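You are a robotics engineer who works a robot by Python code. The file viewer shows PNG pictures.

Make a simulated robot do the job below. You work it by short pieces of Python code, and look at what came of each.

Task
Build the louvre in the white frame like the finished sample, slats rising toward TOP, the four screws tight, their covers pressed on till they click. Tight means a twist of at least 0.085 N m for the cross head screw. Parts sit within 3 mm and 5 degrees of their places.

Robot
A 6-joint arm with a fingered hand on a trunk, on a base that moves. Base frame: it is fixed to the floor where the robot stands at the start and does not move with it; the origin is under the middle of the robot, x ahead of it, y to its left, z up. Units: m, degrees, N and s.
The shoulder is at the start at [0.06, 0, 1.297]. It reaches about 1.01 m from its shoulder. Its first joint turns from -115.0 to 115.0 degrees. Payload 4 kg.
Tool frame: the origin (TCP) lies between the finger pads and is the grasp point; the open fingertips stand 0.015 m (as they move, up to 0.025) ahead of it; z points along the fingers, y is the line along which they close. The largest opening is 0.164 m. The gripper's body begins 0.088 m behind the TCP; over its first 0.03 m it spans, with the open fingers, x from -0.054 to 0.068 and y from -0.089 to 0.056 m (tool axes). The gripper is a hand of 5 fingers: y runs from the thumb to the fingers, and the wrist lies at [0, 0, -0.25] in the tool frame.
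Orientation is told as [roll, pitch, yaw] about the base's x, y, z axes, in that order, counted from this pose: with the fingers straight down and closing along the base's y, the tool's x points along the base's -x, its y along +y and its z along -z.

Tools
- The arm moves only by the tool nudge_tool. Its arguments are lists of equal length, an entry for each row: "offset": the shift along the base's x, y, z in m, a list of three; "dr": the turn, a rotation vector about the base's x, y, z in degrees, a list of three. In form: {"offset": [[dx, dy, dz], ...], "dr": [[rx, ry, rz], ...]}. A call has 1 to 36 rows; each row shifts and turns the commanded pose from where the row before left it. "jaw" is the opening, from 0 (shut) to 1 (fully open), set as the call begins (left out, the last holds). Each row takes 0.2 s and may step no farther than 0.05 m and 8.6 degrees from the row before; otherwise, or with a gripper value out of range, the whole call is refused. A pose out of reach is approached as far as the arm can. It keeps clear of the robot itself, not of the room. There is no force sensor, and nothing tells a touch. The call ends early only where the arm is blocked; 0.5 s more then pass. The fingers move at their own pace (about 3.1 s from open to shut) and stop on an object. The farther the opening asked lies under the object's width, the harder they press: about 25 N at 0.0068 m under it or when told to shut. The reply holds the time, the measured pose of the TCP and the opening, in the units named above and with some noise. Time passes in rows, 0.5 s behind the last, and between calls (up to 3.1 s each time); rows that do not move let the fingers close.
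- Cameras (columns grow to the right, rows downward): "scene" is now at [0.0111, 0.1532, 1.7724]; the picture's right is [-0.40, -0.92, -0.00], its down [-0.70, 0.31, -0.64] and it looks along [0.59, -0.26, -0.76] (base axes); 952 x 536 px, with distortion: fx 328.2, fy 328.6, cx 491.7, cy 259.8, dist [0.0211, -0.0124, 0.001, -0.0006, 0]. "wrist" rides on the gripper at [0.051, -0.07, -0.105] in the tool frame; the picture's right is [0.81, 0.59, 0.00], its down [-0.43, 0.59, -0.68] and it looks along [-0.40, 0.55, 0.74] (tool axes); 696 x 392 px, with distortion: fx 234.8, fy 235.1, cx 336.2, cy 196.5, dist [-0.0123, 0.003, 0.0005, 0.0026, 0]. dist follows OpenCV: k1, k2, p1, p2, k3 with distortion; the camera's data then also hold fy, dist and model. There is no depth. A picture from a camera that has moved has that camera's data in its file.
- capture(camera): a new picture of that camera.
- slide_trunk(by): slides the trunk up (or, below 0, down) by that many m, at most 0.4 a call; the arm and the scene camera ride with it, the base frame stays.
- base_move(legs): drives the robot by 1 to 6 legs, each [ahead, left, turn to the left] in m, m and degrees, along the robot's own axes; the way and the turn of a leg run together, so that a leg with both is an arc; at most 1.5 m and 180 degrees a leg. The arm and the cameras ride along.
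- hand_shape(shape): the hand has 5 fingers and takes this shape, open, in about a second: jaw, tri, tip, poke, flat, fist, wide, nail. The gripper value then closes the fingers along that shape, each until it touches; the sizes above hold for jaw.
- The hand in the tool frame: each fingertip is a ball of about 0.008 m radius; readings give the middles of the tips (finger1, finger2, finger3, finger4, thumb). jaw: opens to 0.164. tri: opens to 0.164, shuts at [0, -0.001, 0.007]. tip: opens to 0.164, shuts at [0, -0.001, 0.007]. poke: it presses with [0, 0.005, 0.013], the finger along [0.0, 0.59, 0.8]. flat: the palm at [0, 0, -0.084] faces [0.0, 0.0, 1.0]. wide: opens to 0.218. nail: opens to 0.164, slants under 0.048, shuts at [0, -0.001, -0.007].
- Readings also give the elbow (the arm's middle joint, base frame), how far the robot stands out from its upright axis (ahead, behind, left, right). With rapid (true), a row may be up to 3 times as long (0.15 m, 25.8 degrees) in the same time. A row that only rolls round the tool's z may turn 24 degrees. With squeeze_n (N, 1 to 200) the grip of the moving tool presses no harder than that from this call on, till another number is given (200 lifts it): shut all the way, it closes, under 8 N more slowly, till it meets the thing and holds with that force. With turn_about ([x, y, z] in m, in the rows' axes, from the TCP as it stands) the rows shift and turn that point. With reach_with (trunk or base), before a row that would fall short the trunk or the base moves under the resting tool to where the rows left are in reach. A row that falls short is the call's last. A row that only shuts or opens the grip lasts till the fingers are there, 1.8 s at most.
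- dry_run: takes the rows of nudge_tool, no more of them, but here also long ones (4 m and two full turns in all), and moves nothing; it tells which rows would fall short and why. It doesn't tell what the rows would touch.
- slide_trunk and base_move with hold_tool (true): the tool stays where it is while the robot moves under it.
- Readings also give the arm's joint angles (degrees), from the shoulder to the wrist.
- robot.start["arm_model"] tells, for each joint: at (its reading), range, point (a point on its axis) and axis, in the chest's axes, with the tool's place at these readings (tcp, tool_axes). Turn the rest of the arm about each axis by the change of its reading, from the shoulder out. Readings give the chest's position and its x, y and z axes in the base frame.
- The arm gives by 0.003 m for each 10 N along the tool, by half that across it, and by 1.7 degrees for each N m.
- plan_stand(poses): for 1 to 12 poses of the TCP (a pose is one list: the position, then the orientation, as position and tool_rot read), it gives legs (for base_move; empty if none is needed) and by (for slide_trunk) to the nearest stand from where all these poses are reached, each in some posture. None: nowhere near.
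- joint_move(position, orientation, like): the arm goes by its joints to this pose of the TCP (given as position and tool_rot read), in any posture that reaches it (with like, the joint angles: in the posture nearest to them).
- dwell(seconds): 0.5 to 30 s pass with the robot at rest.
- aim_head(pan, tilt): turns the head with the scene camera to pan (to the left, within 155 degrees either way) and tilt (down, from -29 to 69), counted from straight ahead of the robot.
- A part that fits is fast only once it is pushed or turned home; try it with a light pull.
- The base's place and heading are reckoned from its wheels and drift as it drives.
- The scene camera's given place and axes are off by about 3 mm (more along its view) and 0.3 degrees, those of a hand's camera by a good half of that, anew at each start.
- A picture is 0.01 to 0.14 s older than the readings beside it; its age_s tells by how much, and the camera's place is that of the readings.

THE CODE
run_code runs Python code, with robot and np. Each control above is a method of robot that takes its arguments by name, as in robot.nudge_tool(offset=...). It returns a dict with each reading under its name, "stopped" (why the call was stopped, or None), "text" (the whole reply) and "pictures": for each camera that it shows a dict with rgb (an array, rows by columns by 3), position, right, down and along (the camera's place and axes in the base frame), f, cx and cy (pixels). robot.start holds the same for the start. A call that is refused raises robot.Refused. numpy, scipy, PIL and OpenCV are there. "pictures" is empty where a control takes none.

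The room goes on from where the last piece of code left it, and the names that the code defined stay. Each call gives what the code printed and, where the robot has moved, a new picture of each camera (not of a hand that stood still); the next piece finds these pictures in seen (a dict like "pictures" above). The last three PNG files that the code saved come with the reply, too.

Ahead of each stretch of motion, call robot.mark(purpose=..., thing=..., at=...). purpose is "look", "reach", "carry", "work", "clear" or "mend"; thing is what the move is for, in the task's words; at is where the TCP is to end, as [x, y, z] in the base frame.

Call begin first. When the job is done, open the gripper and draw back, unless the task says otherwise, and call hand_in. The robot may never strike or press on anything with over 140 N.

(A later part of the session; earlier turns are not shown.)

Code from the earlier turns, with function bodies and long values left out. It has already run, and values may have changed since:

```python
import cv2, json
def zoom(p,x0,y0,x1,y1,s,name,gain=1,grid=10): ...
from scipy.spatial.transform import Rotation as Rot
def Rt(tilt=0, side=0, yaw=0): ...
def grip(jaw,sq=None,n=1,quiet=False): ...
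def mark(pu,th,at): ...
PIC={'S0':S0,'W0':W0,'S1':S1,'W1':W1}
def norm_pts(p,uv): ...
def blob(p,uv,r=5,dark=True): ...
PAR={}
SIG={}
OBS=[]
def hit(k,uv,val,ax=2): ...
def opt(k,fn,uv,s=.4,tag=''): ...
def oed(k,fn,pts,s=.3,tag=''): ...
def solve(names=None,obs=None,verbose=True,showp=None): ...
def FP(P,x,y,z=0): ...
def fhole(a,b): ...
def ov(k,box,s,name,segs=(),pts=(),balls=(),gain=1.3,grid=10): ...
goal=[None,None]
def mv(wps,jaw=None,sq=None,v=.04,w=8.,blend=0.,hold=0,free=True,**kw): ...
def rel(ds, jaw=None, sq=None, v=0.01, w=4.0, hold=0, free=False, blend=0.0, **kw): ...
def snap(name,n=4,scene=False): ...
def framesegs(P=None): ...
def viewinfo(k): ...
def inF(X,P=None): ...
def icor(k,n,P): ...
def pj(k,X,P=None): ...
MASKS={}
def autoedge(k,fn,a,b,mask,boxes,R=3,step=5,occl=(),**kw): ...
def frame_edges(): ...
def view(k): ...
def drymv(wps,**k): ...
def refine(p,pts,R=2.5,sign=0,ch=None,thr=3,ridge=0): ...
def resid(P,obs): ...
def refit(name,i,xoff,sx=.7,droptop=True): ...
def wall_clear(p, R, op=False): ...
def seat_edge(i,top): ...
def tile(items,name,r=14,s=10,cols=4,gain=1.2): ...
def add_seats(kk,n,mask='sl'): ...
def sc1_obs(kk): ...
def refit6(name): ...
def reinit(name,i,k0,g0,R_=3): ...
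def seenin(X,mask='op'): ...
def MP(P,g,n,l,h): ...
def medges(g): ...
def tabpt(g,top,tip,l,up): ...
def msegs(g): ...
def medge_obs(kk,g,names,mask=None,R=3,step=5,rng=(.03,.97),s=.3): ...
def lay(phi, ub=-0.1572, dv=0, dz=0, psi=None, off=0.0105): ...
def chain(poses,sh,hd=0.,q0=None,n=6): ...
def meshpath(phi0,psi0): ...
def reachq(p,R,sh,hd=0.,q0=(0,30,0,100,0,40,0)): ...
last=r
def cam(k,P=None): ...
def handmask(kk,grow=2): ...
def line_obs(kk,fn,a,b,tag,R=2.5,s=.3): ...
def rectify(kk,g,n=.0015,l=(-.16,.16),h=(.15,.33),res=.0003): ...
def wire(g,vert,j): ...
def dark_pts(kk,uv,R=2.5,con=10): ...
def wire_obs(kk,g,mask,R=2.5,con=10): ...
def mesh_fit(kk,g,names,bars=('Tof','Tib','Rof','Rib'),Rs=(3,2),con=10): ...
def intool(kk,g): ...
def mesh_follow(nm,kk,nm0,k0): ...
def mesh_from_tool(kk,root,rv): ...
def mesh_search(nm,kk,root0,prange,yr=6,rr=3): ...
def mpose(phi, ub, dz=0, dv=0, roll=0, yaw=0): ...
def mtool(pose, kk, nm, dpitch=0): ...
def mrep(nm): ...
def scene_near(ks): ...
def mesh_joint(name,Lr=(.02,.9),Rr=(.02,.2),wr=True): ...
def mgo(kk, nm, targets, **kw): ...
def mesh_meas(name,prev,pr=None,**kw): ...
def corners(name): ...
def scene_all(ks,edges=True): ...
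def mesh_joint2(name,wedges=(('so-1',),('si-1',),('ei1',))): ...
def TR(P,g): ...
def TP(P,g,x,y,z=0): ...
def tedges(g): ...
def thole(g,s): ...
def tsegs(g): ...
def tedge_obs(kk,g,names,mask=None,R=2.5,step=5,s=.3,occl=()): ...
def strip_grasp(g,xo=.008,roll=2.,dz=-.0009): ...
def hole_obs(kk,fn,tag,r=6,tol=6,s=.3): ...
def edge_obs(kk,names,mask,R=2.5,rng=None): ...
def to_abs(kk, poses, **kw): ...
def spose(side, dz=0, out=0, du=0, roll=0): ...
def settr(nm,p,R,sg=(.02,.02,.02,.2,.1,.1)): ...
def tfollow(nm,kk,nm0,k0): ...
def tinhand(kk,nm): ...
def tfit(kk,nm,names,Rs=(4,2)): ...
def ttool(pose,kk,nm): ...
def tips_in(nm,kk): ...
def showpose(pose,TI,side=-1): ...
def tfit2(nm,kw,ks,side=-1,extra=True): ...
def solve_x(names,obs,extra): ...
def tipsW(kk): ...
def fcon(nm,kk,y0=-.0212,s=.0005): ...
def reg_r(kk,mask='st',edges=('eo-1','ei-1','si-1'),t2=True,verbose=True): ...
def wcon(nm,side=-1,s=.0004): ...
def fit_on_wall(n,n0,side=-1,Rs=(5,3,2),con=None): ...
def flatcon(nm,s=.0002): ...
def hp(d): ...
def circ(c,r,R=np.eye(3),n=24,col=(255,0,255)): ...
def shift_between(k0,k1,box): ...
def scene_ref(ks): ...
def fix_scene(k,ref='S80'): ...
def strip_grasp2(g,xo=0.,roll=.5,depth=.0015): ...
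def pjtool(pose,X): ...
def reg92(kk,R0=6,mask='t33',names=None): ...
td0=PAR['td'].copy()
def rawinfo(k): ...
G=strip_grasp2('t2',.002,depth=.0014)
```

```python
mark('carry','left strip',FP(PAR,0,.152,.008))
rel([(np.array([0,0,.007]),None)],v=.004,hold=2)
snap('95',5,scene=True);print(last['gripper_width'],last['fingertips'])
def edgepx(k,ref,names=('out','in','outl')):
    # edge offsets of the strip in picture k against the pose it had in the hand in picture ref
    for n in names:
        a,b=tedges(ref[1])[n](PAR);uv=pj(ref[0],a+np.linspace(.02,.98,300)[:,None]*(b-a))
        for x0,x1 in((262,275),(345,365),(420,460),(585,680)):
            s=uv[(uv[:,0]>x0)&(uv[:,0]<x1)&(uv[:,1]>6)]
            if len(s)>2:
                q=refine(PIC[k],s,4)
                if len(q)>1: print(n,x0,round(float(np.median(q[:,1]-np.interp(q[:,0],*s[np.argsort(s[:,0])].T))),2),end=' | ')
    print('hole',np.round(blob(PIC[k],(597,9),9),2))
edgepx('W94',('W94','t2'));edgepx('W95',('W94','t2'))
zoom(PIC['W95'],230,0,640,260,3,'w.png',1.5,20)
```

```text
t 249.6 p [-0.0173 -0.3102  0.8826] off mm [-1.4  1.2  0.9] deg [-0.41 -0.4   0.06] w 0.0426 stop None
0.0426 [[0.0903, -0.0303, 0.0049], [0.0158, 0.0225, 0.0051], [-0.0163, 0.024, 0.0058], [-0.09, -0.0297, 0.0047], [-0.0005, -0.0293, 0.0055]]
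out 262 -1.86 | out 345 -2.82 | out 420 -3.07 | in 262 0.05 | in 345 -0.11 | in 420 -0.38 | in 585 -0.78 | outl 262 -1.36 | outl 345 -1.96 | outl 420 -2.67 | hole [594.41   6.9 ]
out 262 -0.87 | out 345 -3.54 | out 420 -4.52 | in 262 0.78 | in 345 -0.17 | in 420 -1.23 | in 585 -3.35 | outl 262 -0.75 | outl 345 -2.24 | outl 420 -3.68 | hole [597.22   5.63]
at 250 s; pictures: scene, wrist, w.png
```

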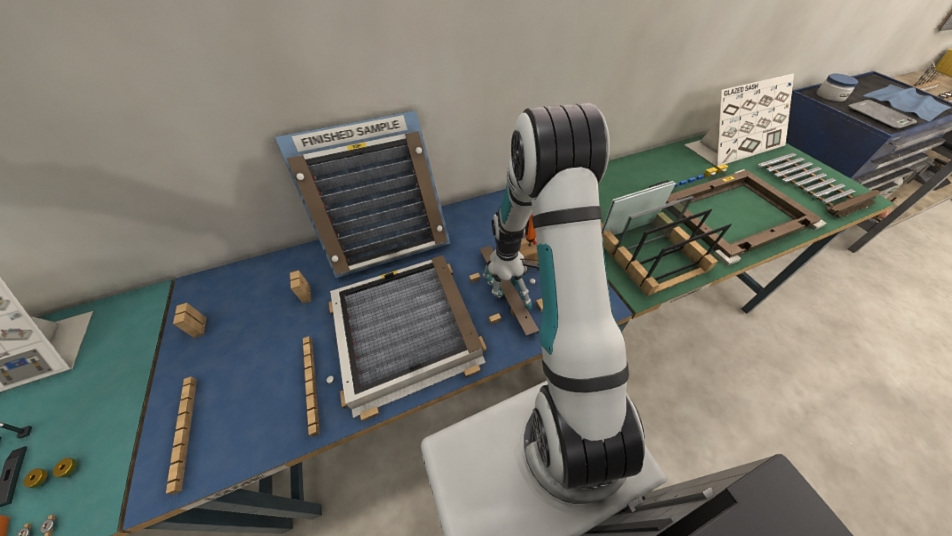

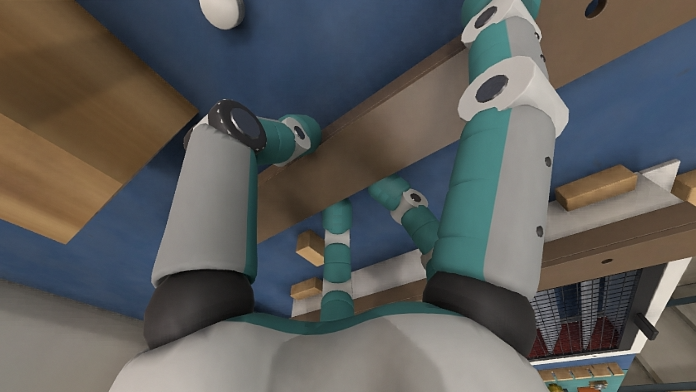

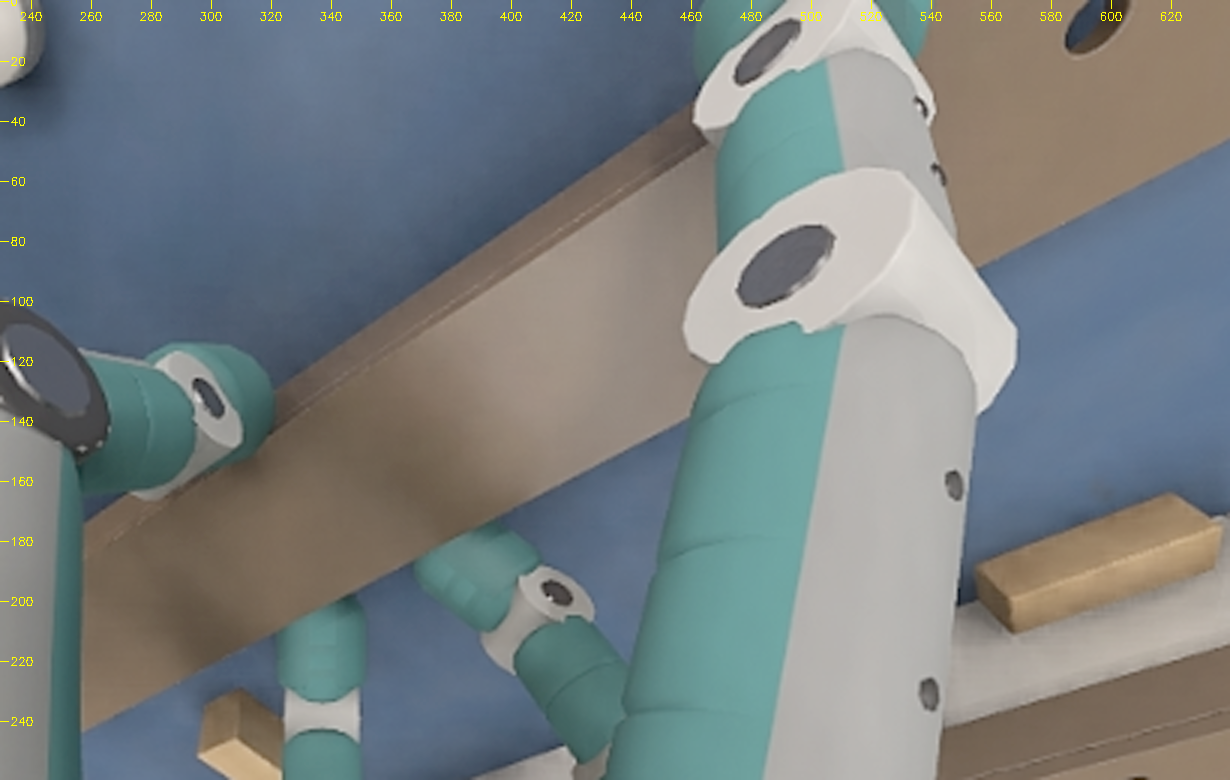

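```python
def ring_pts(kk,c,R,r,Rpx=3,mask=None,n=48,arc=(0,360)):
    a=np.radians(np.linspace(*arc,n));X=c+(R@np.c_[r*np.cos(a),r*np.sin(a),0*a].T).T;uv=pj(kk,X);H_,W_=PIC[kk]['rgb'].shape[:2]
    ok=(uv[:,0]>Rpx)&(uv[:,0]<W_-Rpx-1)&(uv[:,1]>Rpx-.5)&(uv[:,1]<H_-Rpx-1)
    if mask is not None: ok&=~mask[np.clip(uv[:,1].astype(int),0,H_-1),np.clip(uv[:,0].astype(int),0,W_-1)]
    idx=np.flatnonzero(ok);out=[]
    for run_ in np.split(idx,np.flatnonzero(np.diff(idx)>1)+1):
        if len(run_)>=2:
            q=refine(PIC[kk],uv[run_],Rpx)
            if len(q): out.append(q)
    return np.vstack(out) if out else np.zeros((0,2))
def ring_obs(kk,cfn,Rfn,r,tag,Rpx=3,s=.4,**kw):
    rf=r if callable(r) else (lambda P:r)
    q=ring_pts(kk,cfn(PAR),Rfn(PAR),rf(PAR),Rpx,**kw)
    if len(q)<5: print('no ring',kk,tag);return q
    nn=norm_pts(PIC[kk],q)
    def f(P):
        o,Rc=cam(kk,P);d=np.c_[icor(kk,nn,P),np.ones(len(nn))]@Rc.T;c=cfn(P);nz=Rfn(P)[:,2]
        X=o+d*(((c-o)@nz)/(d@nz))[:,None];return np.linalg.norm(X-c,axis=1)-rf(P)
    OBS.append(('c',kk,f,None,s,tag));return q
def regL(kk,mask='st',Rs=(4,2),prev=None):
    view(kk);SIG['v'+kk]=(np.zeros(6),np.r_[[.002]*3,np.radians([.25]*3)])
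    if prev: PAR['v'+kk]=PAR['v'+prev].copy()
    for R_ in Rs:
        OBS[:]=[o for o in OBS if o[1]!=kk]
        hole_obs(kk,thole('tR',-1),'tRn',5,8);tedge_obs(kk,'tR',['in','outl'],MASKS[mask],R=R_,step=3);edge_obs(kk,['eo-1','ei-1','so1'],MASKS[mask],R=R_)
        solve(['v'+kk],[o for o in OBS if o[1]==kk],verbose=R_==2)
regL('W95',prev='W93');print(viewinfo('W95')[0],viewinfo('W93')[0]+PIC['W95']['cmd'][0]-PIC['W93']['cmd'][0])
def hold_con(nm,kk,yf=.0243+.0064,s=.0005):
    Xs=tipsW(kk)[1:3].mean(0)
    return lambda P:[((TR(P,nm).T@(Xs-P[nm][:3]))[1]-yf)/s]
def tfit3(nm,kk,con,Rs=(4,3,2)):
    for R_ in Rs:
        OBS[:]=[o for o in OBS if not o[5].startswith('t'+nm)]
        tedge_obs(kk,nm,['in',('outl',(.25,.7))]+([('out',(.25,.7))] if R_<4 else []),MASKS['st'],R=R_)
        ring_obs(kk,thole(nm,-1),lambda P:TR(P,nm),.0032,'t'+nm+'h',Rpx=R_)
        solve_x([nm],[o for o in OBS if o[5].startswith('t'+nm)],con)
tfollow('t95','W95','t2','W94');tfit3('t95','W95',hold_con('t95','W95'))
print(np.round(tips_in('t95','W95')*1e3,1),np.degrees(PAR['t95'][3:]))
ov('W95',(230,0,640,260),3,'w.png',segs=tsegs('t95')+circ(thole('t95',-1)(PAR),.0032,TR(PAR,'t95')),grid=20,gain=1.5)
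fix_scene('S95');print('holder',hit('S95',(297,275),.91),hit('S95',(306,301),.8486))
```

```text
vW95 [  0.5  -3.1   1.5 -14.2  -3.2  10.2] +- [0.8 0.3 0.8 1.1 1.3 1.5]
W95 ttRin -0.9/0.1
[-0.0173 -0.31    0.8806] [-0.0154 -0.3111  0.8825]
t95 [ -18.3 -318.   876.5    2.6    5.1   -0.2] +- [ 0.5  0.4  0.6 14.9  8.2  6.4]
W95 tt95in -0.1/0.1 | W95 tt95outl 0.1/0.2 | W95 tt95h -0.3/0.7 extra [1.3]
t95 [ -18.5 -317.9  875.6   38.5    8.4    3.7] +- [0.4 0.3 0.5 6.1 6.7 4.6]
W95 tt95in -0.2/0.1 | W95 tt95outl 0.2/0.3 | W95 tt95out -0.2/0.3 | W95 tt95h -0.2/0.1 extra [1.]
t95 [ -18.6 -318.   875.7   40.     6.2    2. ] +- [0.4 0.3 0.5 6.2 6.9 4.9]
W95 tt95in -0.2/0.1 | W95 tt95outl 0.2/0.3 | W95 tt95out -0.2/0.4 | W95 tt95h -0.2/0.1 extra [1.2]
[[-89.4 -20.7  -1.2]
 [-14.1  30.8  -1.3]
 [ 18.1  31.8  -1.4]
 [ 90.8 -23.1   2.3]
 [  1.4 -21.2  -0.1]] [2.2901 0.3544 0.1124]
S95 shift [array([-0.11,  0.14], dtype=float32), array([-0.08,  0.13], dtype=float32), array([ 0.04, -0.01], dtype=float32)]
holder [0.2431 0.2488 0.91  ] [0.1886 0.252  0.8486]
at 250 s; pictures: w.png
```

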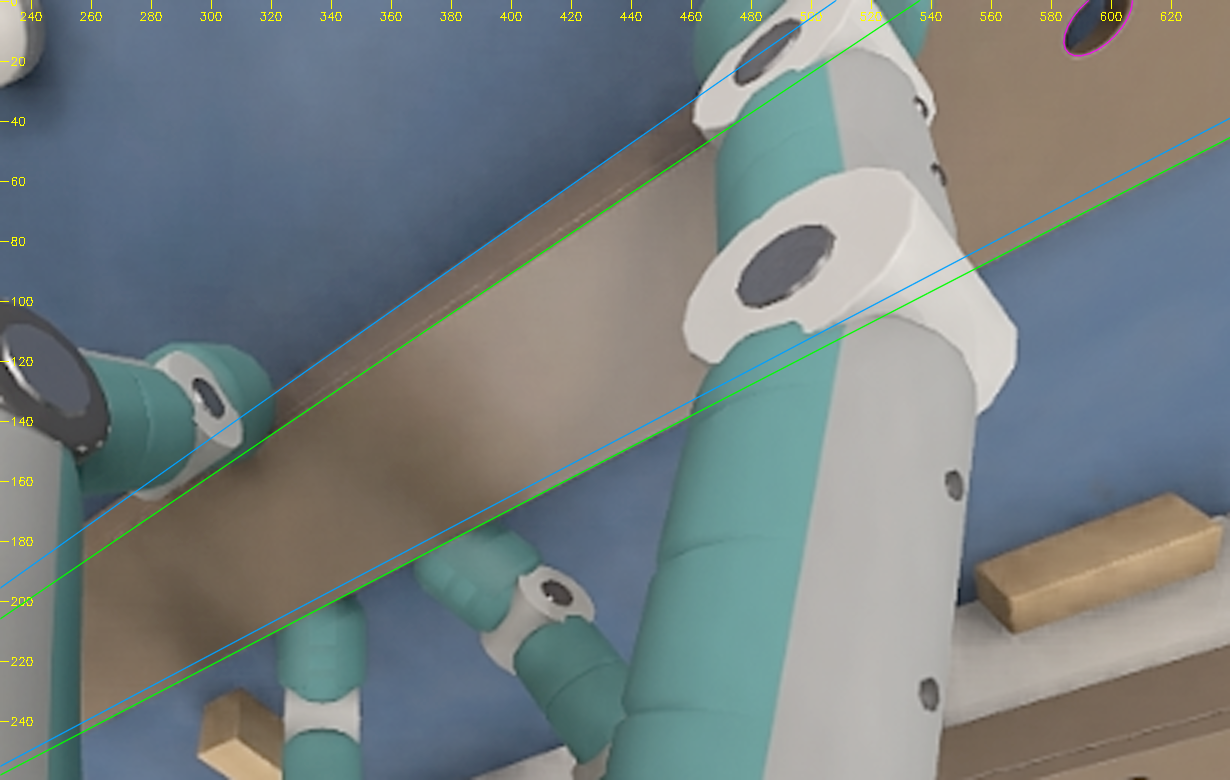

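```python
p,R=viewinfo('W95');rp=R.T@(PAR['t95'][:3]-p);rR=R.T@TR(PAR,'t95')
PAR['vW95']=PAR['vW93'].copy();p,R=viewinfo('W95');settr('t95',p+R@rp,R@rR);tinhand('W95','t95')
pre=ttool(spose(1,dz=.021,out=.002,roll=5),'W95','t95');fin=ttool(spose(1,dz=.001,out=.0003,roll=5),'W95','t95')
print(pre[0],Rot.from_matrix(pre[1]@Rt(0,0,-90).T).as_rotvec(degrees=True))
p0,R0=goal[0].copy(),goal[1].copy()
wps=[(np.array([-.016,-.305,.936]),R0),(np.array([-.025,-.20,.965]),Rt(0,0,66)),(np.array([-.03,-.05,.968]),Rt(0,0,0)),(np.array([-.018,.125,.955]),Rt(0,0,-82)),pre]
vv=[.02,.04,.05,.05,.02]
drymv(wps,v=vv,w=12.,blend=.9)
mv(wps,v=vv,w=12.,blend=.9,rapid=True,hold=1)
snap('96',5,scene=True);fix_scene('S96');view('W96');print(last['gripper_width'],last['fingertips'])
tfollow('t96','W96','t95','W95')
ov('W96',(0,0,696,392),2,'w.png',segs=tsegs('t96')+tsegs('tR')+framesegs(),pts=[thole(g,s)(PAR) for g in('t96','tR') for s in(-1,1)],grid=50)
```

```text
strip in tool [ 1.2 -8.1  4.8] [  1.63   2.16 179.02]
[-0.0119  0.1547  0.926 ] [-3.6142  1.0052 -1.2342]
rows 21 maxerr 0.0 min [ -38.   26.   88.   -3.   28. -104.] max [ 14.  47. 119.   1.  48. 131.] step [ 5.  4.  4.  1.  2. 15.] end [-38.  47.  88.  -3.  48. 131.]
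every row is in reach
t 254.9 p [-0.012   0.1542  0.9263] off mm [-0.1 -0.4  0.2] deg [ 0.04 -0.23  0.25] w 0.0416 stop None
S96 shift [array([0.38, 0.01], dtype=float32), array([ 0.25, -0.52], dtype=float32), array([0.2 , 0.22], dtype=float32)]
0.0416 [[0.089, -0.0299, 0.0048], [0.0168, 0.0233, 0.0072], [-0.0174, 0.023, 0.007], [-0.0901, -0.0301, 0.005], [-0.0005, -0.0293, 0.0055]]
at 255 s; pictures: scene, wrist, w.png
```

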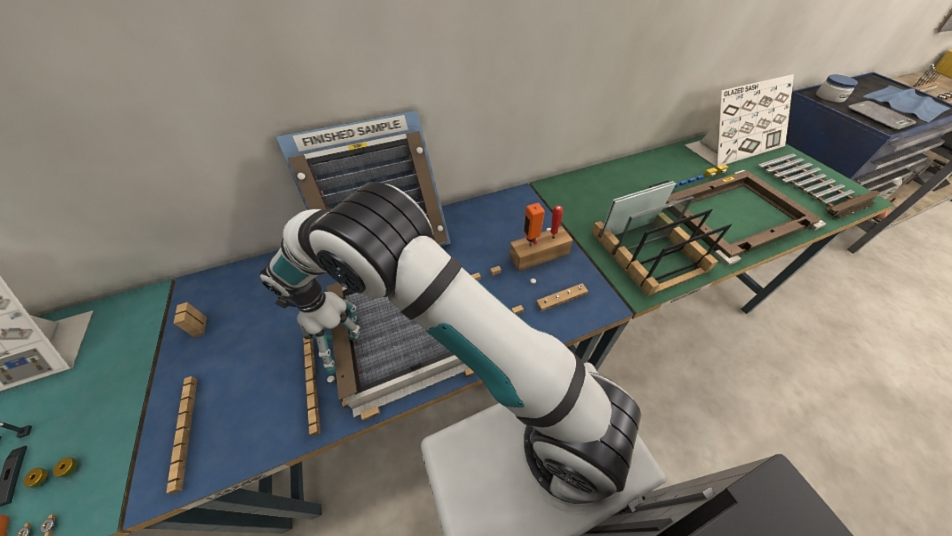

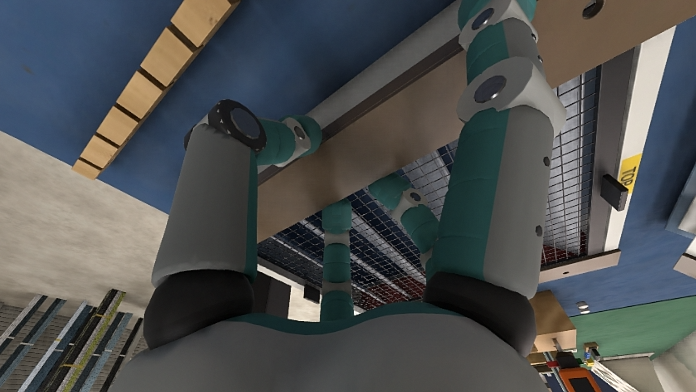

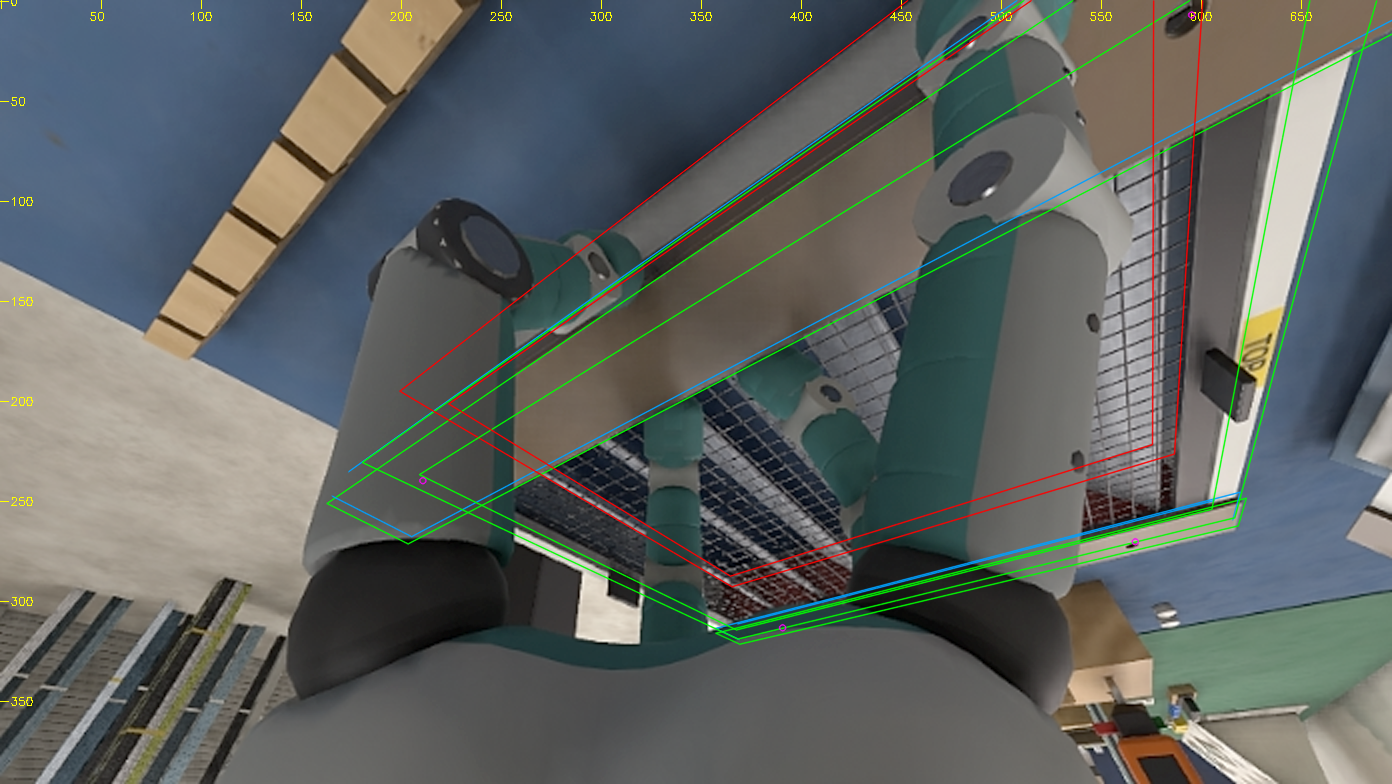

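```python
def fbot(s): return lambda P:(FP(P,-.17,s*P['Fd'][1],-P['Fd'][6]),FP(P,.17,s*P['Fd'][1],-P['Fd'][6]))
def regLL(kk,Rs=(7,3,2),prev=None,mask='st',extra=None):
    view(kk);SIG['v'+kk]=(np.zeros(6),np.r_[[.002]*3,np.radians([.25]*3)]);E={e[3]:e for e in frame_edges()}
    if prev: PAR['v'+kk]=PAR['v'+prev].copy()
    for R_ in Rs:
        OBS[:]=[o for o in OBS if o[1]!=kk]
        for t,r in(('eo1',(.05,.85)),('ei1',(.05,.85)),('eo-1',(.1,.7)),('ei-1',(.1,.7))):
            if R_>3 and t[1]=='i': continue
            fn,a,b,_=E[t];q=autoedge(kk,fn,a+r[0]*(b-a),a+r[1]*(b-a),MASKS[mask],[],R_ if t=='eo1' else min(R_,3),step=3)
            if len(q)>3: oed(kk,fn,q,.3,'@'+t)
        fn=fbot(1);q=autoedge(kk,fn,*fn(PAR),MASKS[mask],[],min(R_,4))
        if len(q)>3: oed(kk,fn,q,.3,'@bot')
        if R_<=3:
            hole_obs(kk,thole('tR',1),'tRf',3,4);tedge_obs(kk,'tR',[('out',(.7,.98))],MASKS[mask],R=2,step=3)
        solve(['v'+kk],[o for o in OBS if o[1]==kk],verbose=R_==Rs[-1])
    print([(o[5],len(o[3])) for o in OBS if o[1]==kk])
regLL('W96');print(viewinfo('W96')[0],rawinfo('W96')[0],PAR['Fd'])
tfollow('t96','W96','t95','W95');tfit3('t96','W96',hold_con('t96','W96'))
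TI=tips_in('t96','W96');print(np.round(TI*1e3,1),np.degrees(PAR['t96'][3:]));showpose((PAR['t96'][:3],TR(PAR,'t96')),TI)
ov('W96',(230,0,696,330),3,'w.png',segs=tsegs('t96')+tsegs('tR')+framesegs()+circ(thole('t96',-1)(PAR),.0032,TR(PAR,'t96')),grid=20,gain=1.5)
print([shift_between('S80','S96',b) for b in((170,290,215,345),(640,180,760,290),(160,370,210,500),(280,110,440,180),(600,180,700,290))])
```

```text
vW96 [ 1.8 -1.5 -0.3  2.9  1.6 -1.7] +- [0.6 0.8 0.2 2.3 1.5 1. ]

[('@eo1', 76), ('@ei1', 53), ('@eo-1', 13), ('@ei-1', 10), ('@bot', 36), ('tRf', 2), ('ttRout', 23)]
[-0.0095  0.1543  0.9252] [-0.012   0.1542  0.9263] [0.1699 0.1701 0.1581 0.148  0.12   0.159  0.0464]
t96 [   -8.1   162.3   919.6    71.8    -2.1 -3144. ] +- [ 0.5  0.4  0.5 12.   7.8  6.5]
W96 tt96in -0.1/0.2 | W96 tt96outl 0.1/0.2 | W96 tt96h -0.2/0.3 extra [1.4]
t96 [   -8.1   162.1   919.7    61.3    -2.7 -3144.1] +- [0.4 0.3 0.5 5.9 6.4 4.7]
W96 tt96in -0.2/0.2 | W96 tt96outl 0.1/0.2 | W96 tt96out -0.1/0.2 | W96 tt96h -0.2/0.3 extra [1.2]
t96 [   -8.2   162.1   919.6    61.8    -2.  -3143.4] +- [0.4 0.3 0.5 5.9 6.4 4.8]
W96 tt96in -0.2/0.2 | W96 tt96outl 0.1/0.2 | W96 tt96out -0.1/0.3 | W96 tt96h -0.2/0.2 extra [1.2]
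[[-88.  -20.6  -0.6]
 [-15.1  31.7  -2.4]
 [ 19.1  30.9  -1.8]
 [ 91.  -23.1   1. ]
 [  1.5 -21.1  -0.4]] [   3.5409   -0.1125 -180.104 ]
f1 [ 90.4 181.8  22.7]
f2 [ 17.7 129.4  24.3]
f3 [-16.5 130.   24.8]
f4 [-88.6 184.   24.4]
th [  0.9 182.1  23. ]
lipbot [  2.4 171.5   8.5]
lipcorner [  2.4 172.2  20.2]
inner [  2.5 136.8  22.4]
[array([ 0.25, -0.52], dtype=float32), array([0.2 , 0.22], dtype=float32), array([ 0.2 , -0.35], dtype=float32), array([ 0.69, -0.28], dtype=float32), array([0.34, 0.15], dtype=float32)]
at 255 s; pictures: w.png
```

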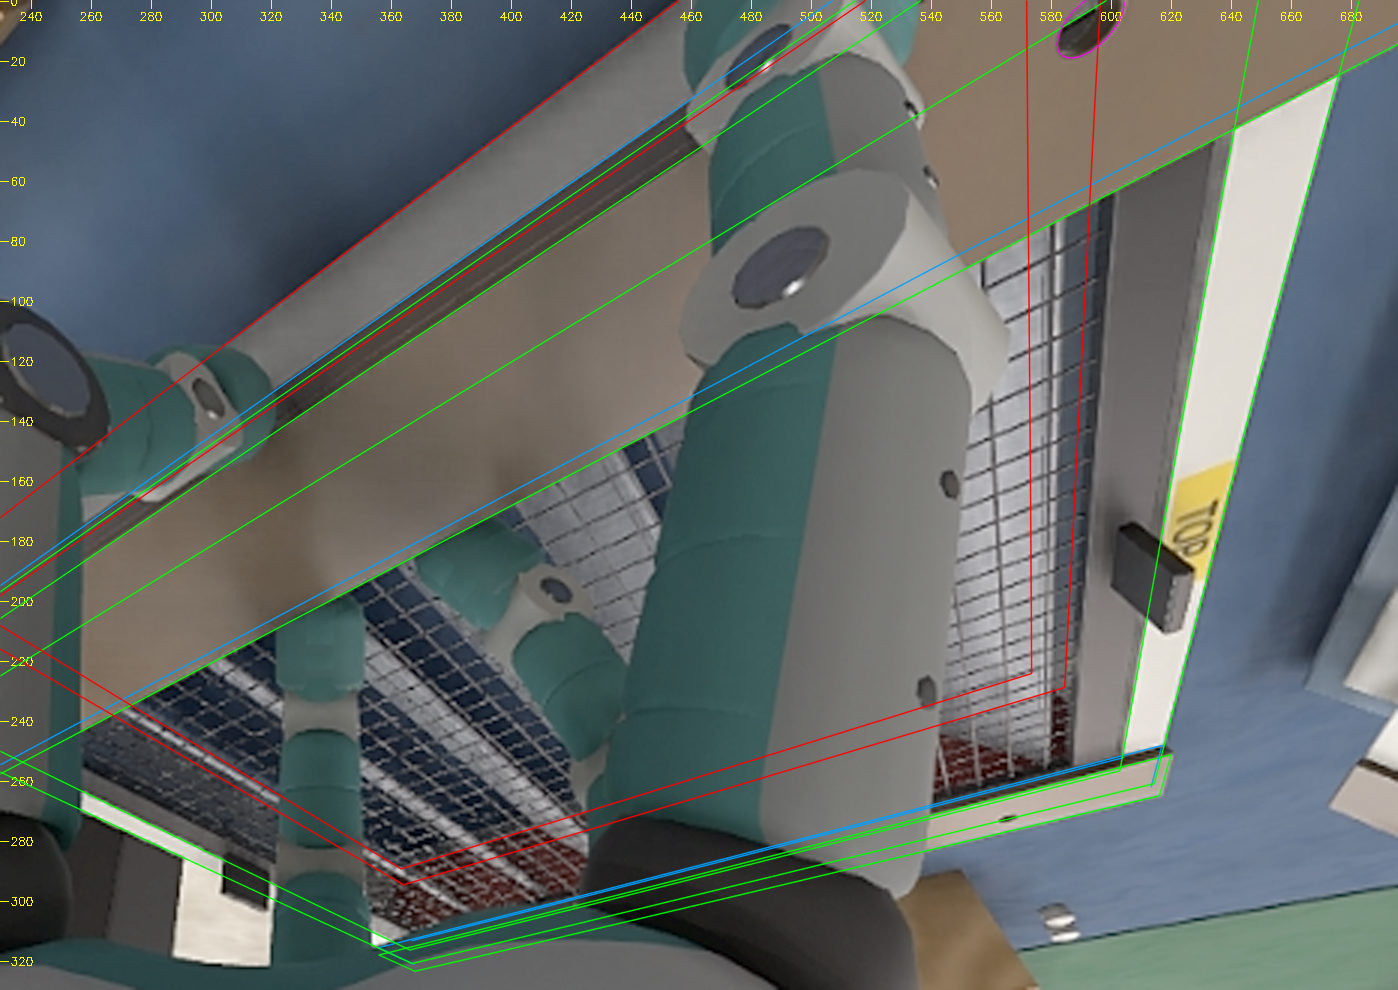

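```python
PATCH=[((170,295,212,342),.88),((176,372,202,400),.87),((162,465,192,497),.87),((285,112,340,150),1.2),((385,105,425,150),1.2),((600,215,660,270),.89),((690,225,760,285),.87),((765,150,860,205),.87),((300,405,328,440),.87),((350,402,390,425),.86),((462,362,492,382),.86),((716,78,795,160),.98)]
def scene_track(k,ref='S80',verbose=False):
    for f in('position','right','down','along'): PIC[k][f]=PIC[ref][f]
    view(k);PAR['v'+k]=PAR['v'+ref].copy();SIG['v'+k]=(PAR['v'+ref].copy(),np.r_[[.002]*3,np.radians([.2]*3)]);OBS[:]=[o for o in OBS if not(o[1]==k and o[5] in('hole','fr','trk'))]
    for (x0,y0,x1,y1),z in PATCH:
        a=cv2.GaussianBlur(PIC[ref]['rgb'].astype(np.float32).mean(2)[y0:y1,x0:x1],(0,0),.8);b=cv2.GaussianBlur(PIC[k]['rgb'].astype(np.float32).mean(2)[y0:y1,x0:x1],(0,0),.8)
        try: cc,M=cv2.findTransformECC(a,b,np.eye(2,3,dtype=np.float32),cv2.MOTION_TRANSLATION,(3,100,1e-6),None,1)
        except cv2.error: continue
        if cc<.97: continue
        c=np.array([(x0+x1)/2,(y0+y1)/2]);X=hit(ref,c,z);opt(k,(lambda X:lambda P:X)(X),c+M[:,2],.07,'trk')
    ob=[o for o in OBS if o[1]==k and o[5]=='trk'];solve(['v'+k],ob,verbose=False)
    print(k,len(ob),'patches, rms',np.round(np.sqrt(np.mean(np.concatenate(resid(PAR,ob))**2)),3))
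scene_track('S96')
print(pj('S96',thole('t96',1)(PAR)),blob(PIC['S96'],pj('S96',thole('t96',1)(PAR))[0],2))
ov('S96',(320,355,375,420),14,'s.png',segs=tsegs('t96')+framesegs()[:4]+circ(thole('t96',1)(PAR),.0032))
```

```text
S96 7 patches, rms 0.039
[[343.22   376.4991]] (np.float64(342.28672649976386), np.float64(375.81530467642887))
at 255 s; pictures: s.png
```

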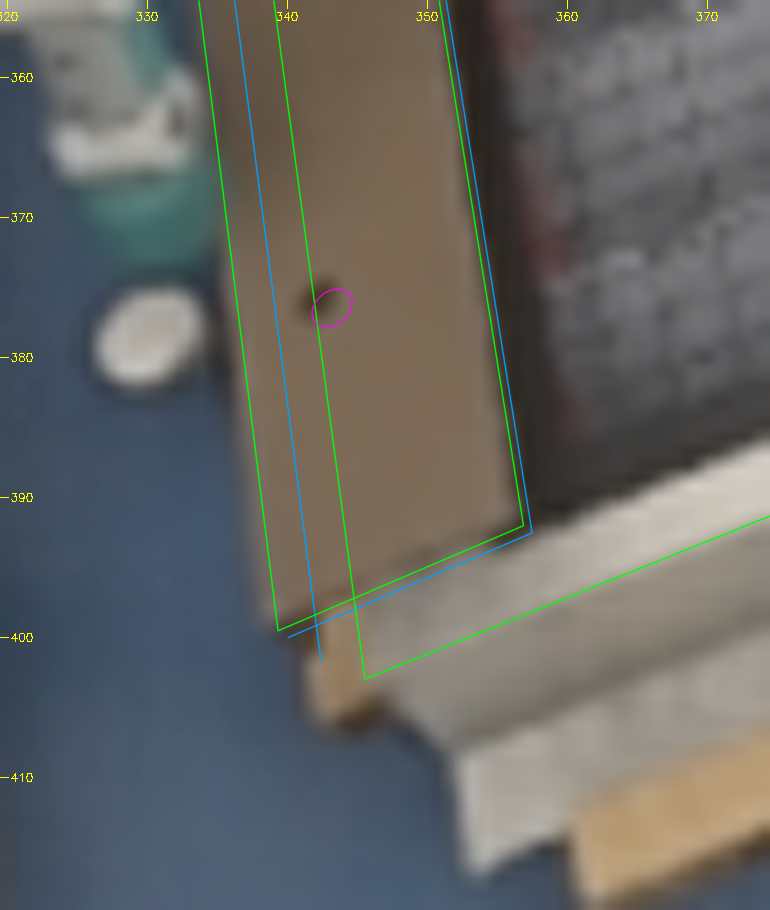

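```python
def tfit4(nm,kw,ks,con):
    tfit3(nm,kw,con,Rs=(3,2))
    for it in range(2):
        OBS[:]=[o for o in OBS if not(o[1]==ks and o[5].startswith('t'+nm))]
        tedge_obs(ks,nm,[('out',(.88,.99)),('in',(.72,.98))],None,R=2,step=2,s=.15)
        solve_x([nm],[o for o in OBS if o[5].startswith('t'+nm)],con)
tfit4('t96','W96','S96',hold_con('t96','W96'))
TI=tips_in('t96','W96');print(np.round(TI*1e3,1),np.degrees(PAR['t96'][3:]));showpose((PAR['t96'][:3],TR(PAR,'t96')),TI)
ov('S96',(320,355,375,420),14,'s.png',segs=tsegs('t96')+framesegs()[:4]+circ(thole('t96',1)(PAR),.0032))
```

```text
t96 [   -8.1   162.2   919.7    62.     -2.6 -3143.9] +- [0.4 0.3 0.5 5.9 6.3 4.7]
W96 tt96in -0.2/0.2 | W96 tt96outl 0.1/0.2 | W96 tt96out -0.1/0.3 | W96 tt96h -0.2/0.3 extra [1.3]
t96 [   -8.2   162.1   919.7    61.8    -2.2 -3143.5] +- [0.4 0.3 0.5 5.9 6.4 4.8]
W96 tt96in -0.2/0.2 | W96 tt96outl 0.1/0.2 | W96 tt96out -0.1/0.3 | W96 tt96h -0.2/0.2 extra [1.2]
t96 [   -7.9   162.3   920.     55.3    -8.1 -3148. ] +- [0.3 0.1 0.3 5.7 1.8 1.4]
W96 tt96in -0.3/0.2 | W96 tt96outl 0.1/0.1 | W96 tt96out 0.0/0.2 | W96 tt96h -0.2/0.2 | S96 tt96out 0.3/0.1 | S96 tt96in -0.4/0.1 extra [1.6]
t96 [   -7.9   162.3   920.     55.3    -8.1 -3148. ] +- [0.3 0.1 0.3 5.7 1.8 1.4]
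W96 tt96in -0.3/0.2 | W96 tt96outl 0.1/0.1 | W96 tt96out 0.0/0.2 | W96 tt96h -0.2/0.2 | S96 tt96out 0.3/0.1 | S96 tt96in -0.4/0.1 extra [1.6]
[[-87.7 -20.8  -0.5]
 [-15.   31.8  -2.4]
 [ 19.2  31.2  -2.1]
 [ 91.4 -22.5  -0.1]
 [  1.8 -21.   -0.9]] [   3.1682   -0.4641 -180.3669]
f1 [ 90.4 181.8  22.7]
f2 [ 17.7 129.4  24.3]
f3 [-16.5 130.   24.8]
f4 [-88.6 184.   24.4]
th [  0.9 182.1  23. ]
lipbot [  2.6 171.8   8.9]
lipcorner [  2.7 172.4  20.6]
inner [  2.6 137.   22.6]
at 255 s; pictures: s.png
```

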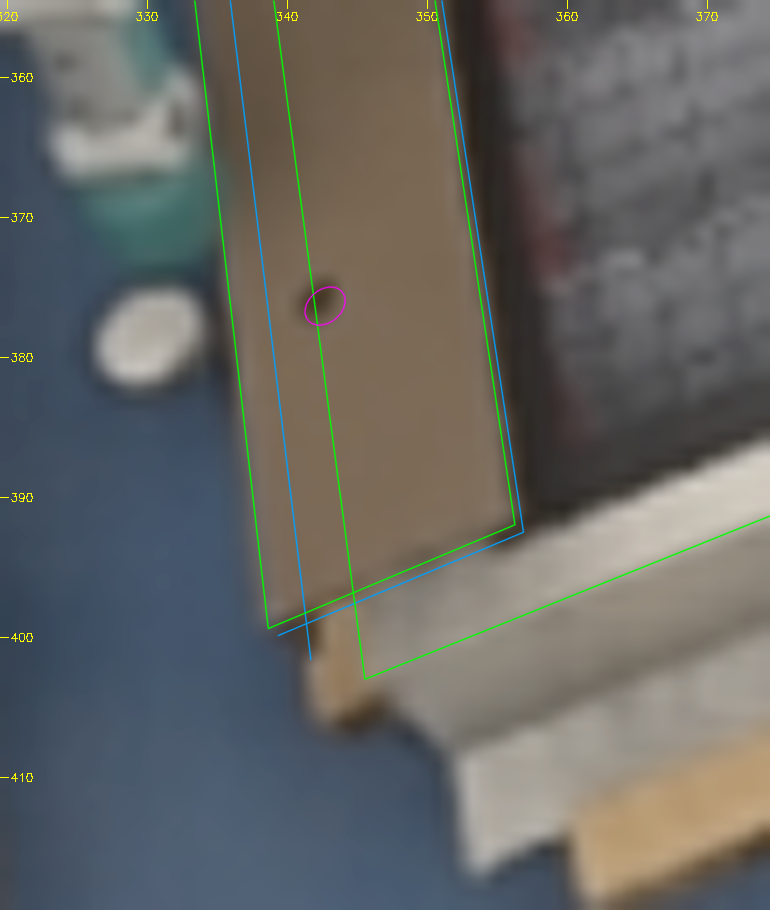

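```python
w1=ttool(spose(1,dz=.010,out=.0016,roll=4.5),'W96','t96');w2=ttool(spose(1,dz=.0018,out=.0007,roll=4.5),'W96','t96')
showpose(spose(1,dz=.0018,out=.0007,roll=4.5),TI)
to_abs('W96',[w1,w2],v=[.008,.005],w=2.)
snap('97',6,scene=True);scene_track('S97');print(last['gripper_width'],last['fingertips'])
regLL('W97',Rs=(3,2),prev='W96');print(viewinfo('W97')[0],w2[0])
tfollow('t97','W97','t96','W96');tfit4('t97','W97','S97',hold_con('t97','W97'))
TI=tips_in('t97','W97');print(np.round(TI*1e3,1),np.degrees(PAR['t97'][3:]));showpose((PAR['t97'][:3],TR(PAR,'t97')),TI)
for s in(-1,1): print(np.round(np.array(inF(thole('t97',s)(PAR)))*1e3,1))
ov('W97',(565,0,625,36),20,'w.png',segs=circ(thole('t97',-1)(PAR),.0032,TR(PAR,'t97'))+circ(fhole(1,1)(PAR),.002,col=(255,255,0)),grid=10,gain=1.8)
zoom(PIC['W97'],565,0,625,36,20,'w2.png',2.,10)
```

```text
f1 [ 87.7 180.7   4.3]
f2 [ 15.  128.1   6.6]
f3 [-19.2 128.8   6.8]
f4 [-91.4 182.5   4.6]
th [ -1.8 180.9   3.9]
lipbot [  0.  170.2  -9.9]
lipcorner [  0.  171.1   1.8]
inner [ -0.  135.7   4.6]
t 255.9 p [-0.0143  0.1546  0.9097] off mm [-2.1  1.4  2.9] deg [-0.32  0.18 -0.32] w 0.0421 stop None
S97 6 patches, rms 0.021
0.0421 [[0.089, -0.0299, 0.0048], [0.016, 0.0231, 0.0068], [-0.0174, 0.023, 0.007], [-0.0901, -0.0301, 0.005], [-0.0005, -0.0293, 0.0055]]
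vW97 [ 0.9 -0.3 -0.4  0.6  0.6 -2.5] +- [0.6 0.7 0.2 2.2 1.5 1. ]

[('@eo1', 50), ('@ei1', 55), ('@eo-1', 14), ('@ei-1', 10), ('@bot', 36), ('tRf', 2), ('ttRout', 25)]
[-0.0132  0.1545  0.9097] [-0.0122  0.1532  0.9068]
t97 [ -12.2  162.4  904.1   97.5    4.6 3141.2] +- [0.4 0.3 0.5 5.8 6.2 4.9]
W97 tt97in -0.2/0.2 | W97 tt97outl 0.1/0.2 | W97 tt97out -0.1/0.2 | W97 tt97h -0.1/0.1 extra [1.4]
t97 [ -12.1  162.4  904.    98.1    4.5 3141. ] +- [0.4 0.3 0.5 5.8 6.2 4.8]
W97 tt97in -0.2/0.2 | W97 tt97outl 0.1/0.2 | W97 tt97out -0.1/0.2 | W97 tt97h -0.1/0.1 extra [1.4]
t97 [ -11.8  162.6  904.4   91.    -3.3 3135. ] +- [0.3 0.1 0.3 5.6 1.7 1.5]
W97 tt97in -0.3/0.3 | W97 tt97outl 0.1/0.1 | W97 tt97out 0.1/0.1 | W97 tt97h -0.2/0.1 | S97 tt97out 0.3/0.1 | S97 tt97in -0.4/0.1 extra [1.9]
t97 [ -11.8  162.6  904.4   91.    -3.2 3135.1] +- [0.3 0.1 0.3 5.6 1.7 1.5]
W97 tt97in -0.3/0.3 | W97 tt97outl 0.1/0.1 | W97 tt97out 0.1/0.1 | W97 tt97h -0.2/0.1 | S97 tt97out 0.3/0.1 | S97 tt97in -0.4/0.1 extra [1.9]
[[-87.9 -20.5  -0.6]
 [-14.4  31.8  -2.4]
 [ 19.   31.4  -2.5]
 [ 91.2 -22.4   0.1]
 [  1.6 -20.7  -0.9]] [  5.2154  -0.1837 179.6267]
f1 [ 86.7 181.6   6.8]
f2 [ 13.1 129.6   9.9]
f3 [-20.3 130.1   9.9]
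f4 [-92.3 184.    7.8]
th [ -2.8 182.1   6.7]
lipbot [ -1.2 171.5  -7. ]
lipcorner [ -1.2 172.5   4.7]
inner [ -1.3 137.2   7.9]
[118.8 161.2   9.1]
[-121.2  161.8    9.9]
at 256 s; pictures: scene, wrist, w.png, w2.png
```

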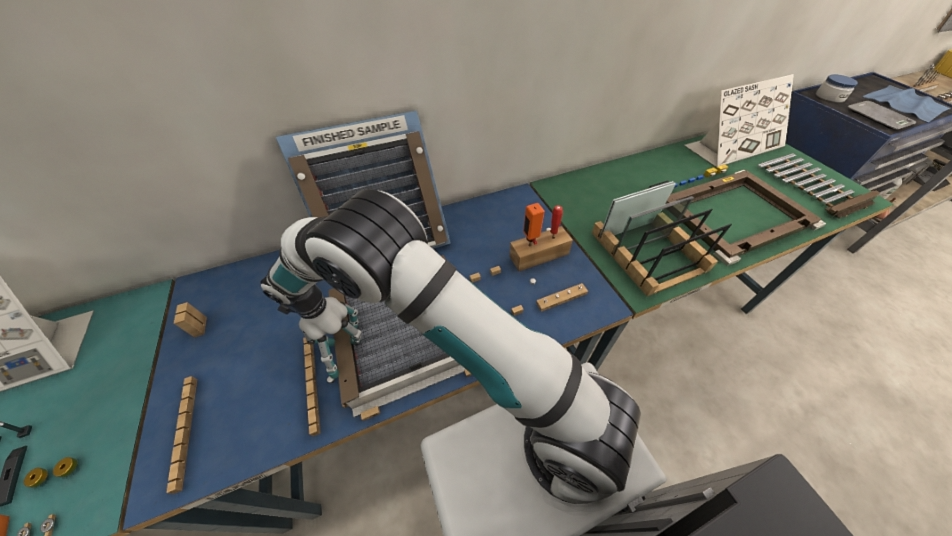

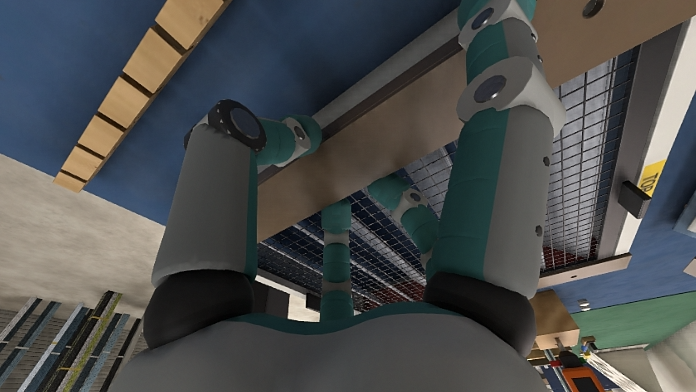

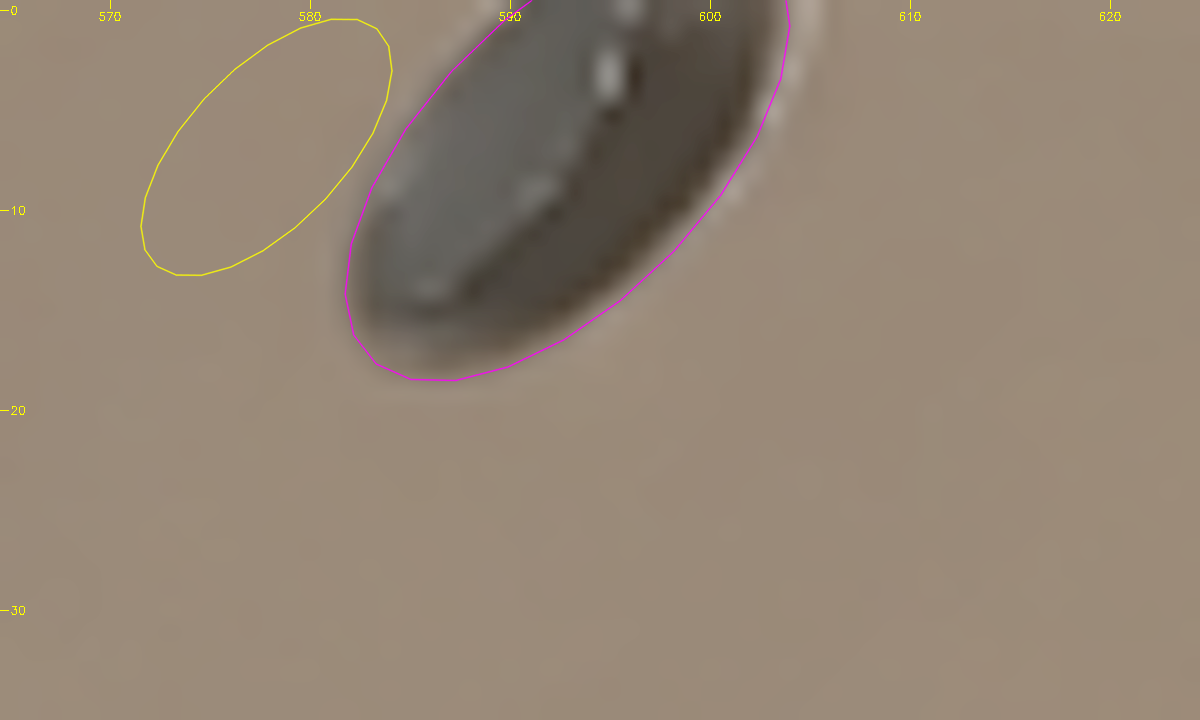

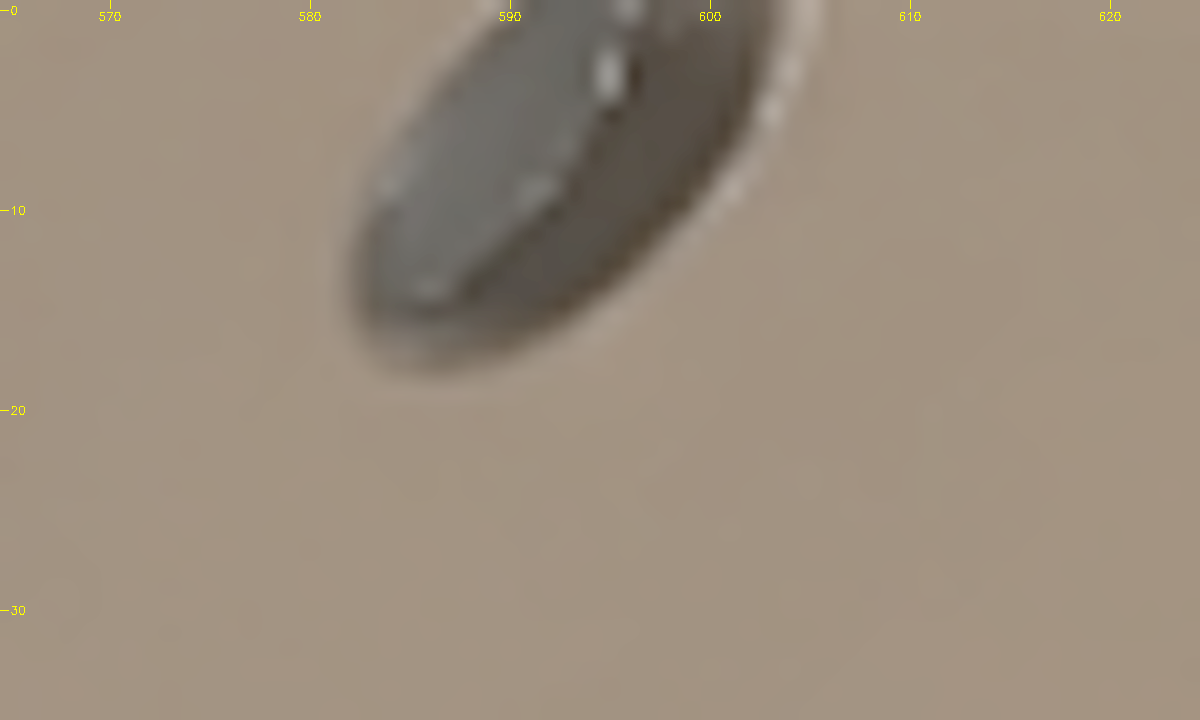

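```python
tg=spose(1,dz=.0022,out=.0014,roll=9.5);showpose(tg,TI)
print('lip bottom',np.array(inF(tg[0]+tg[1]@np.array([0,-.012,-.017])))*1e3)
w=ttool(tg,'W97','t97')
to_abs('W97',[(w[0]+[0,0,.0018],w[1])],v=.004,w=2.5)
snap('98',6,scene=True);scene_track('S98');print(last['gripper_width'],last['fingertips'])
regLL('W98',Rs=(3,2),prev='W97');print(viewinfo('W98')[0],w[0],PIC['W98']['cmd'][0])
tfollow('t98','W98','t97','W97');tfit4('t98','W98','S98',hold_con('t98','W98'))
TI=tips_in('t98','W98');print(np.round(TI*1e3,1),np.degrees(PAR['t98'][3:]));showpose((PAR['t98'][:3],TR(PAR,'t98')),TI)
for s in(-1,1): print(np.round(np.array(inF(thole('t98',s)(PAR)))*1e3,1))
ov('W98',(565,0,625,36),20,'w.png',segs=circ(thole('t98',-1)(PAR),.0032,TR(PAR,'t98'))+circ(fhole(1,1)(PAR),.002,col=(255,255,0)),grid=10,gain=1.8)
```

```text
f1 [ 87.9 181.3   3.8]
f2 [ 14.4 129.4  10.6]
f3 [-19.  129.8  10.5]
f4 [-91.2 183.2   4.1]
th [ -1.6 181.5   3.5]
lipbot [ -0.  169.9  -9.4]
lipcorner [ -0.  171.8   2.1]
inner [ -0.  136.8   8. ]
lip bottom [ -0.     170.2077 -10.984 ]
t 256.6 p [-0.0136  0.1543  0.9087] off mm [-1.6 -0.2 -1.7] deg [ 0.04 -0.19 -0.09] w 0.0421 stop None
S98 8 patches, rms 0.045
0.0421 [[0.0889, -0.031, 0.0055], [0.0162, 0.0221, 0.0074], [-0.0174, 0.023, 0.007], [-0.0901, -0.0301, 0.005], [-0.0005, -0.0293, 0.0055]]
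vW98 [ 0.3 -0.8 -0.8  1.4  1.6 -1.6] +- [0.7 0.8 0.2 2.3 1.6 1. ]

[('@eo1', 56), ('@ei1', 53), ('@eo-1', 11), ('@ei-1', 10), ('@bot', 36), ('tRf', 2), ('ttRout', 19)]
[-0.0124  0.1549  0.9085] [-0.012   0.1545  0.9086] [-0.0139  0.1536  0.9076]
t98 [ -11.4  162.6  902.5  163.5   10.1 3146.6] +- [0.4 0.3 0.5 5.8 5.9 5.3]
W98 tt98in -0.1/0.2 | W98 tt98outl 0.1/0.2 | W98 tt98out -0.1/0.2 | W98 tt98h -0.1/0.1 extra [0.7]
t98 [ -11.4  162.6  902.4  163.6   11.1 3147.3] +- [0.4 0.3 0.5 5.8 5.9 5.3]
W98 tt98in -0.1/0.2 | W98 tt98outl 0.1/0.2 | W98 tt98out -0.1/0.2 | W98 tt98h -0.1/0.1 extra [0.7]
t98 [ -11.   162.9  902.9  151.     2.3 3139.5] +- [0.3 0.2 0.3 5.6 1.8 1.6]
W98 tt98in -0.5/0.4 | W98 tt98outl -0.0/0.1 | W98 tt98out 0.2/0.1 | W98 tt98h -0.2/0.1 | S98 tt98out 0.6/0.3 | S98 tt98in -0.8/0.1 extra [1.2]
t98 [ -11.1  162.9  902.9  151.3    2.7 3139.9] +- [0.3 0.2 0.3 5.6 1.8 1.6]
W98 tt98in -0.5/0.4 | W98 tt98outl -0.0/0.1 | W98 tt98out 0.2/0.1 | W98 tt98h -0.2/0.1 | S98 tt98out 0.7/0.3 | S98 tt98in -0.8/0.1 extra [1.2]
[[-87.9 -21.2  -1.7]
 [-14.6  31.   -2.9]
 [ 19.   31.6  -2.3]
 [ 91.1 -22.4  -0.6]
 [  1.5 -20.6  -1.4]] [  8.6663   0.1561 179.9023]
f1 [ 87.4 182.7   3.2]
f2 [ 14.2 130.7   9.8]
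f3 [-19.4 130.2  10.3]
f4 [-91.6 183.6   3.7]
th [ -2.  181.9   3.4]
lipbot [ -0.4 170.7  -9.1]
lipcorner [ -0.5 172.5   2.4]
inner [ -0.4 137.4   7.8]
[119.6 162.1   8.2]
[-120.4  161.5    7.6]
at 257 s; pictures: scene, wrist, w.png
```

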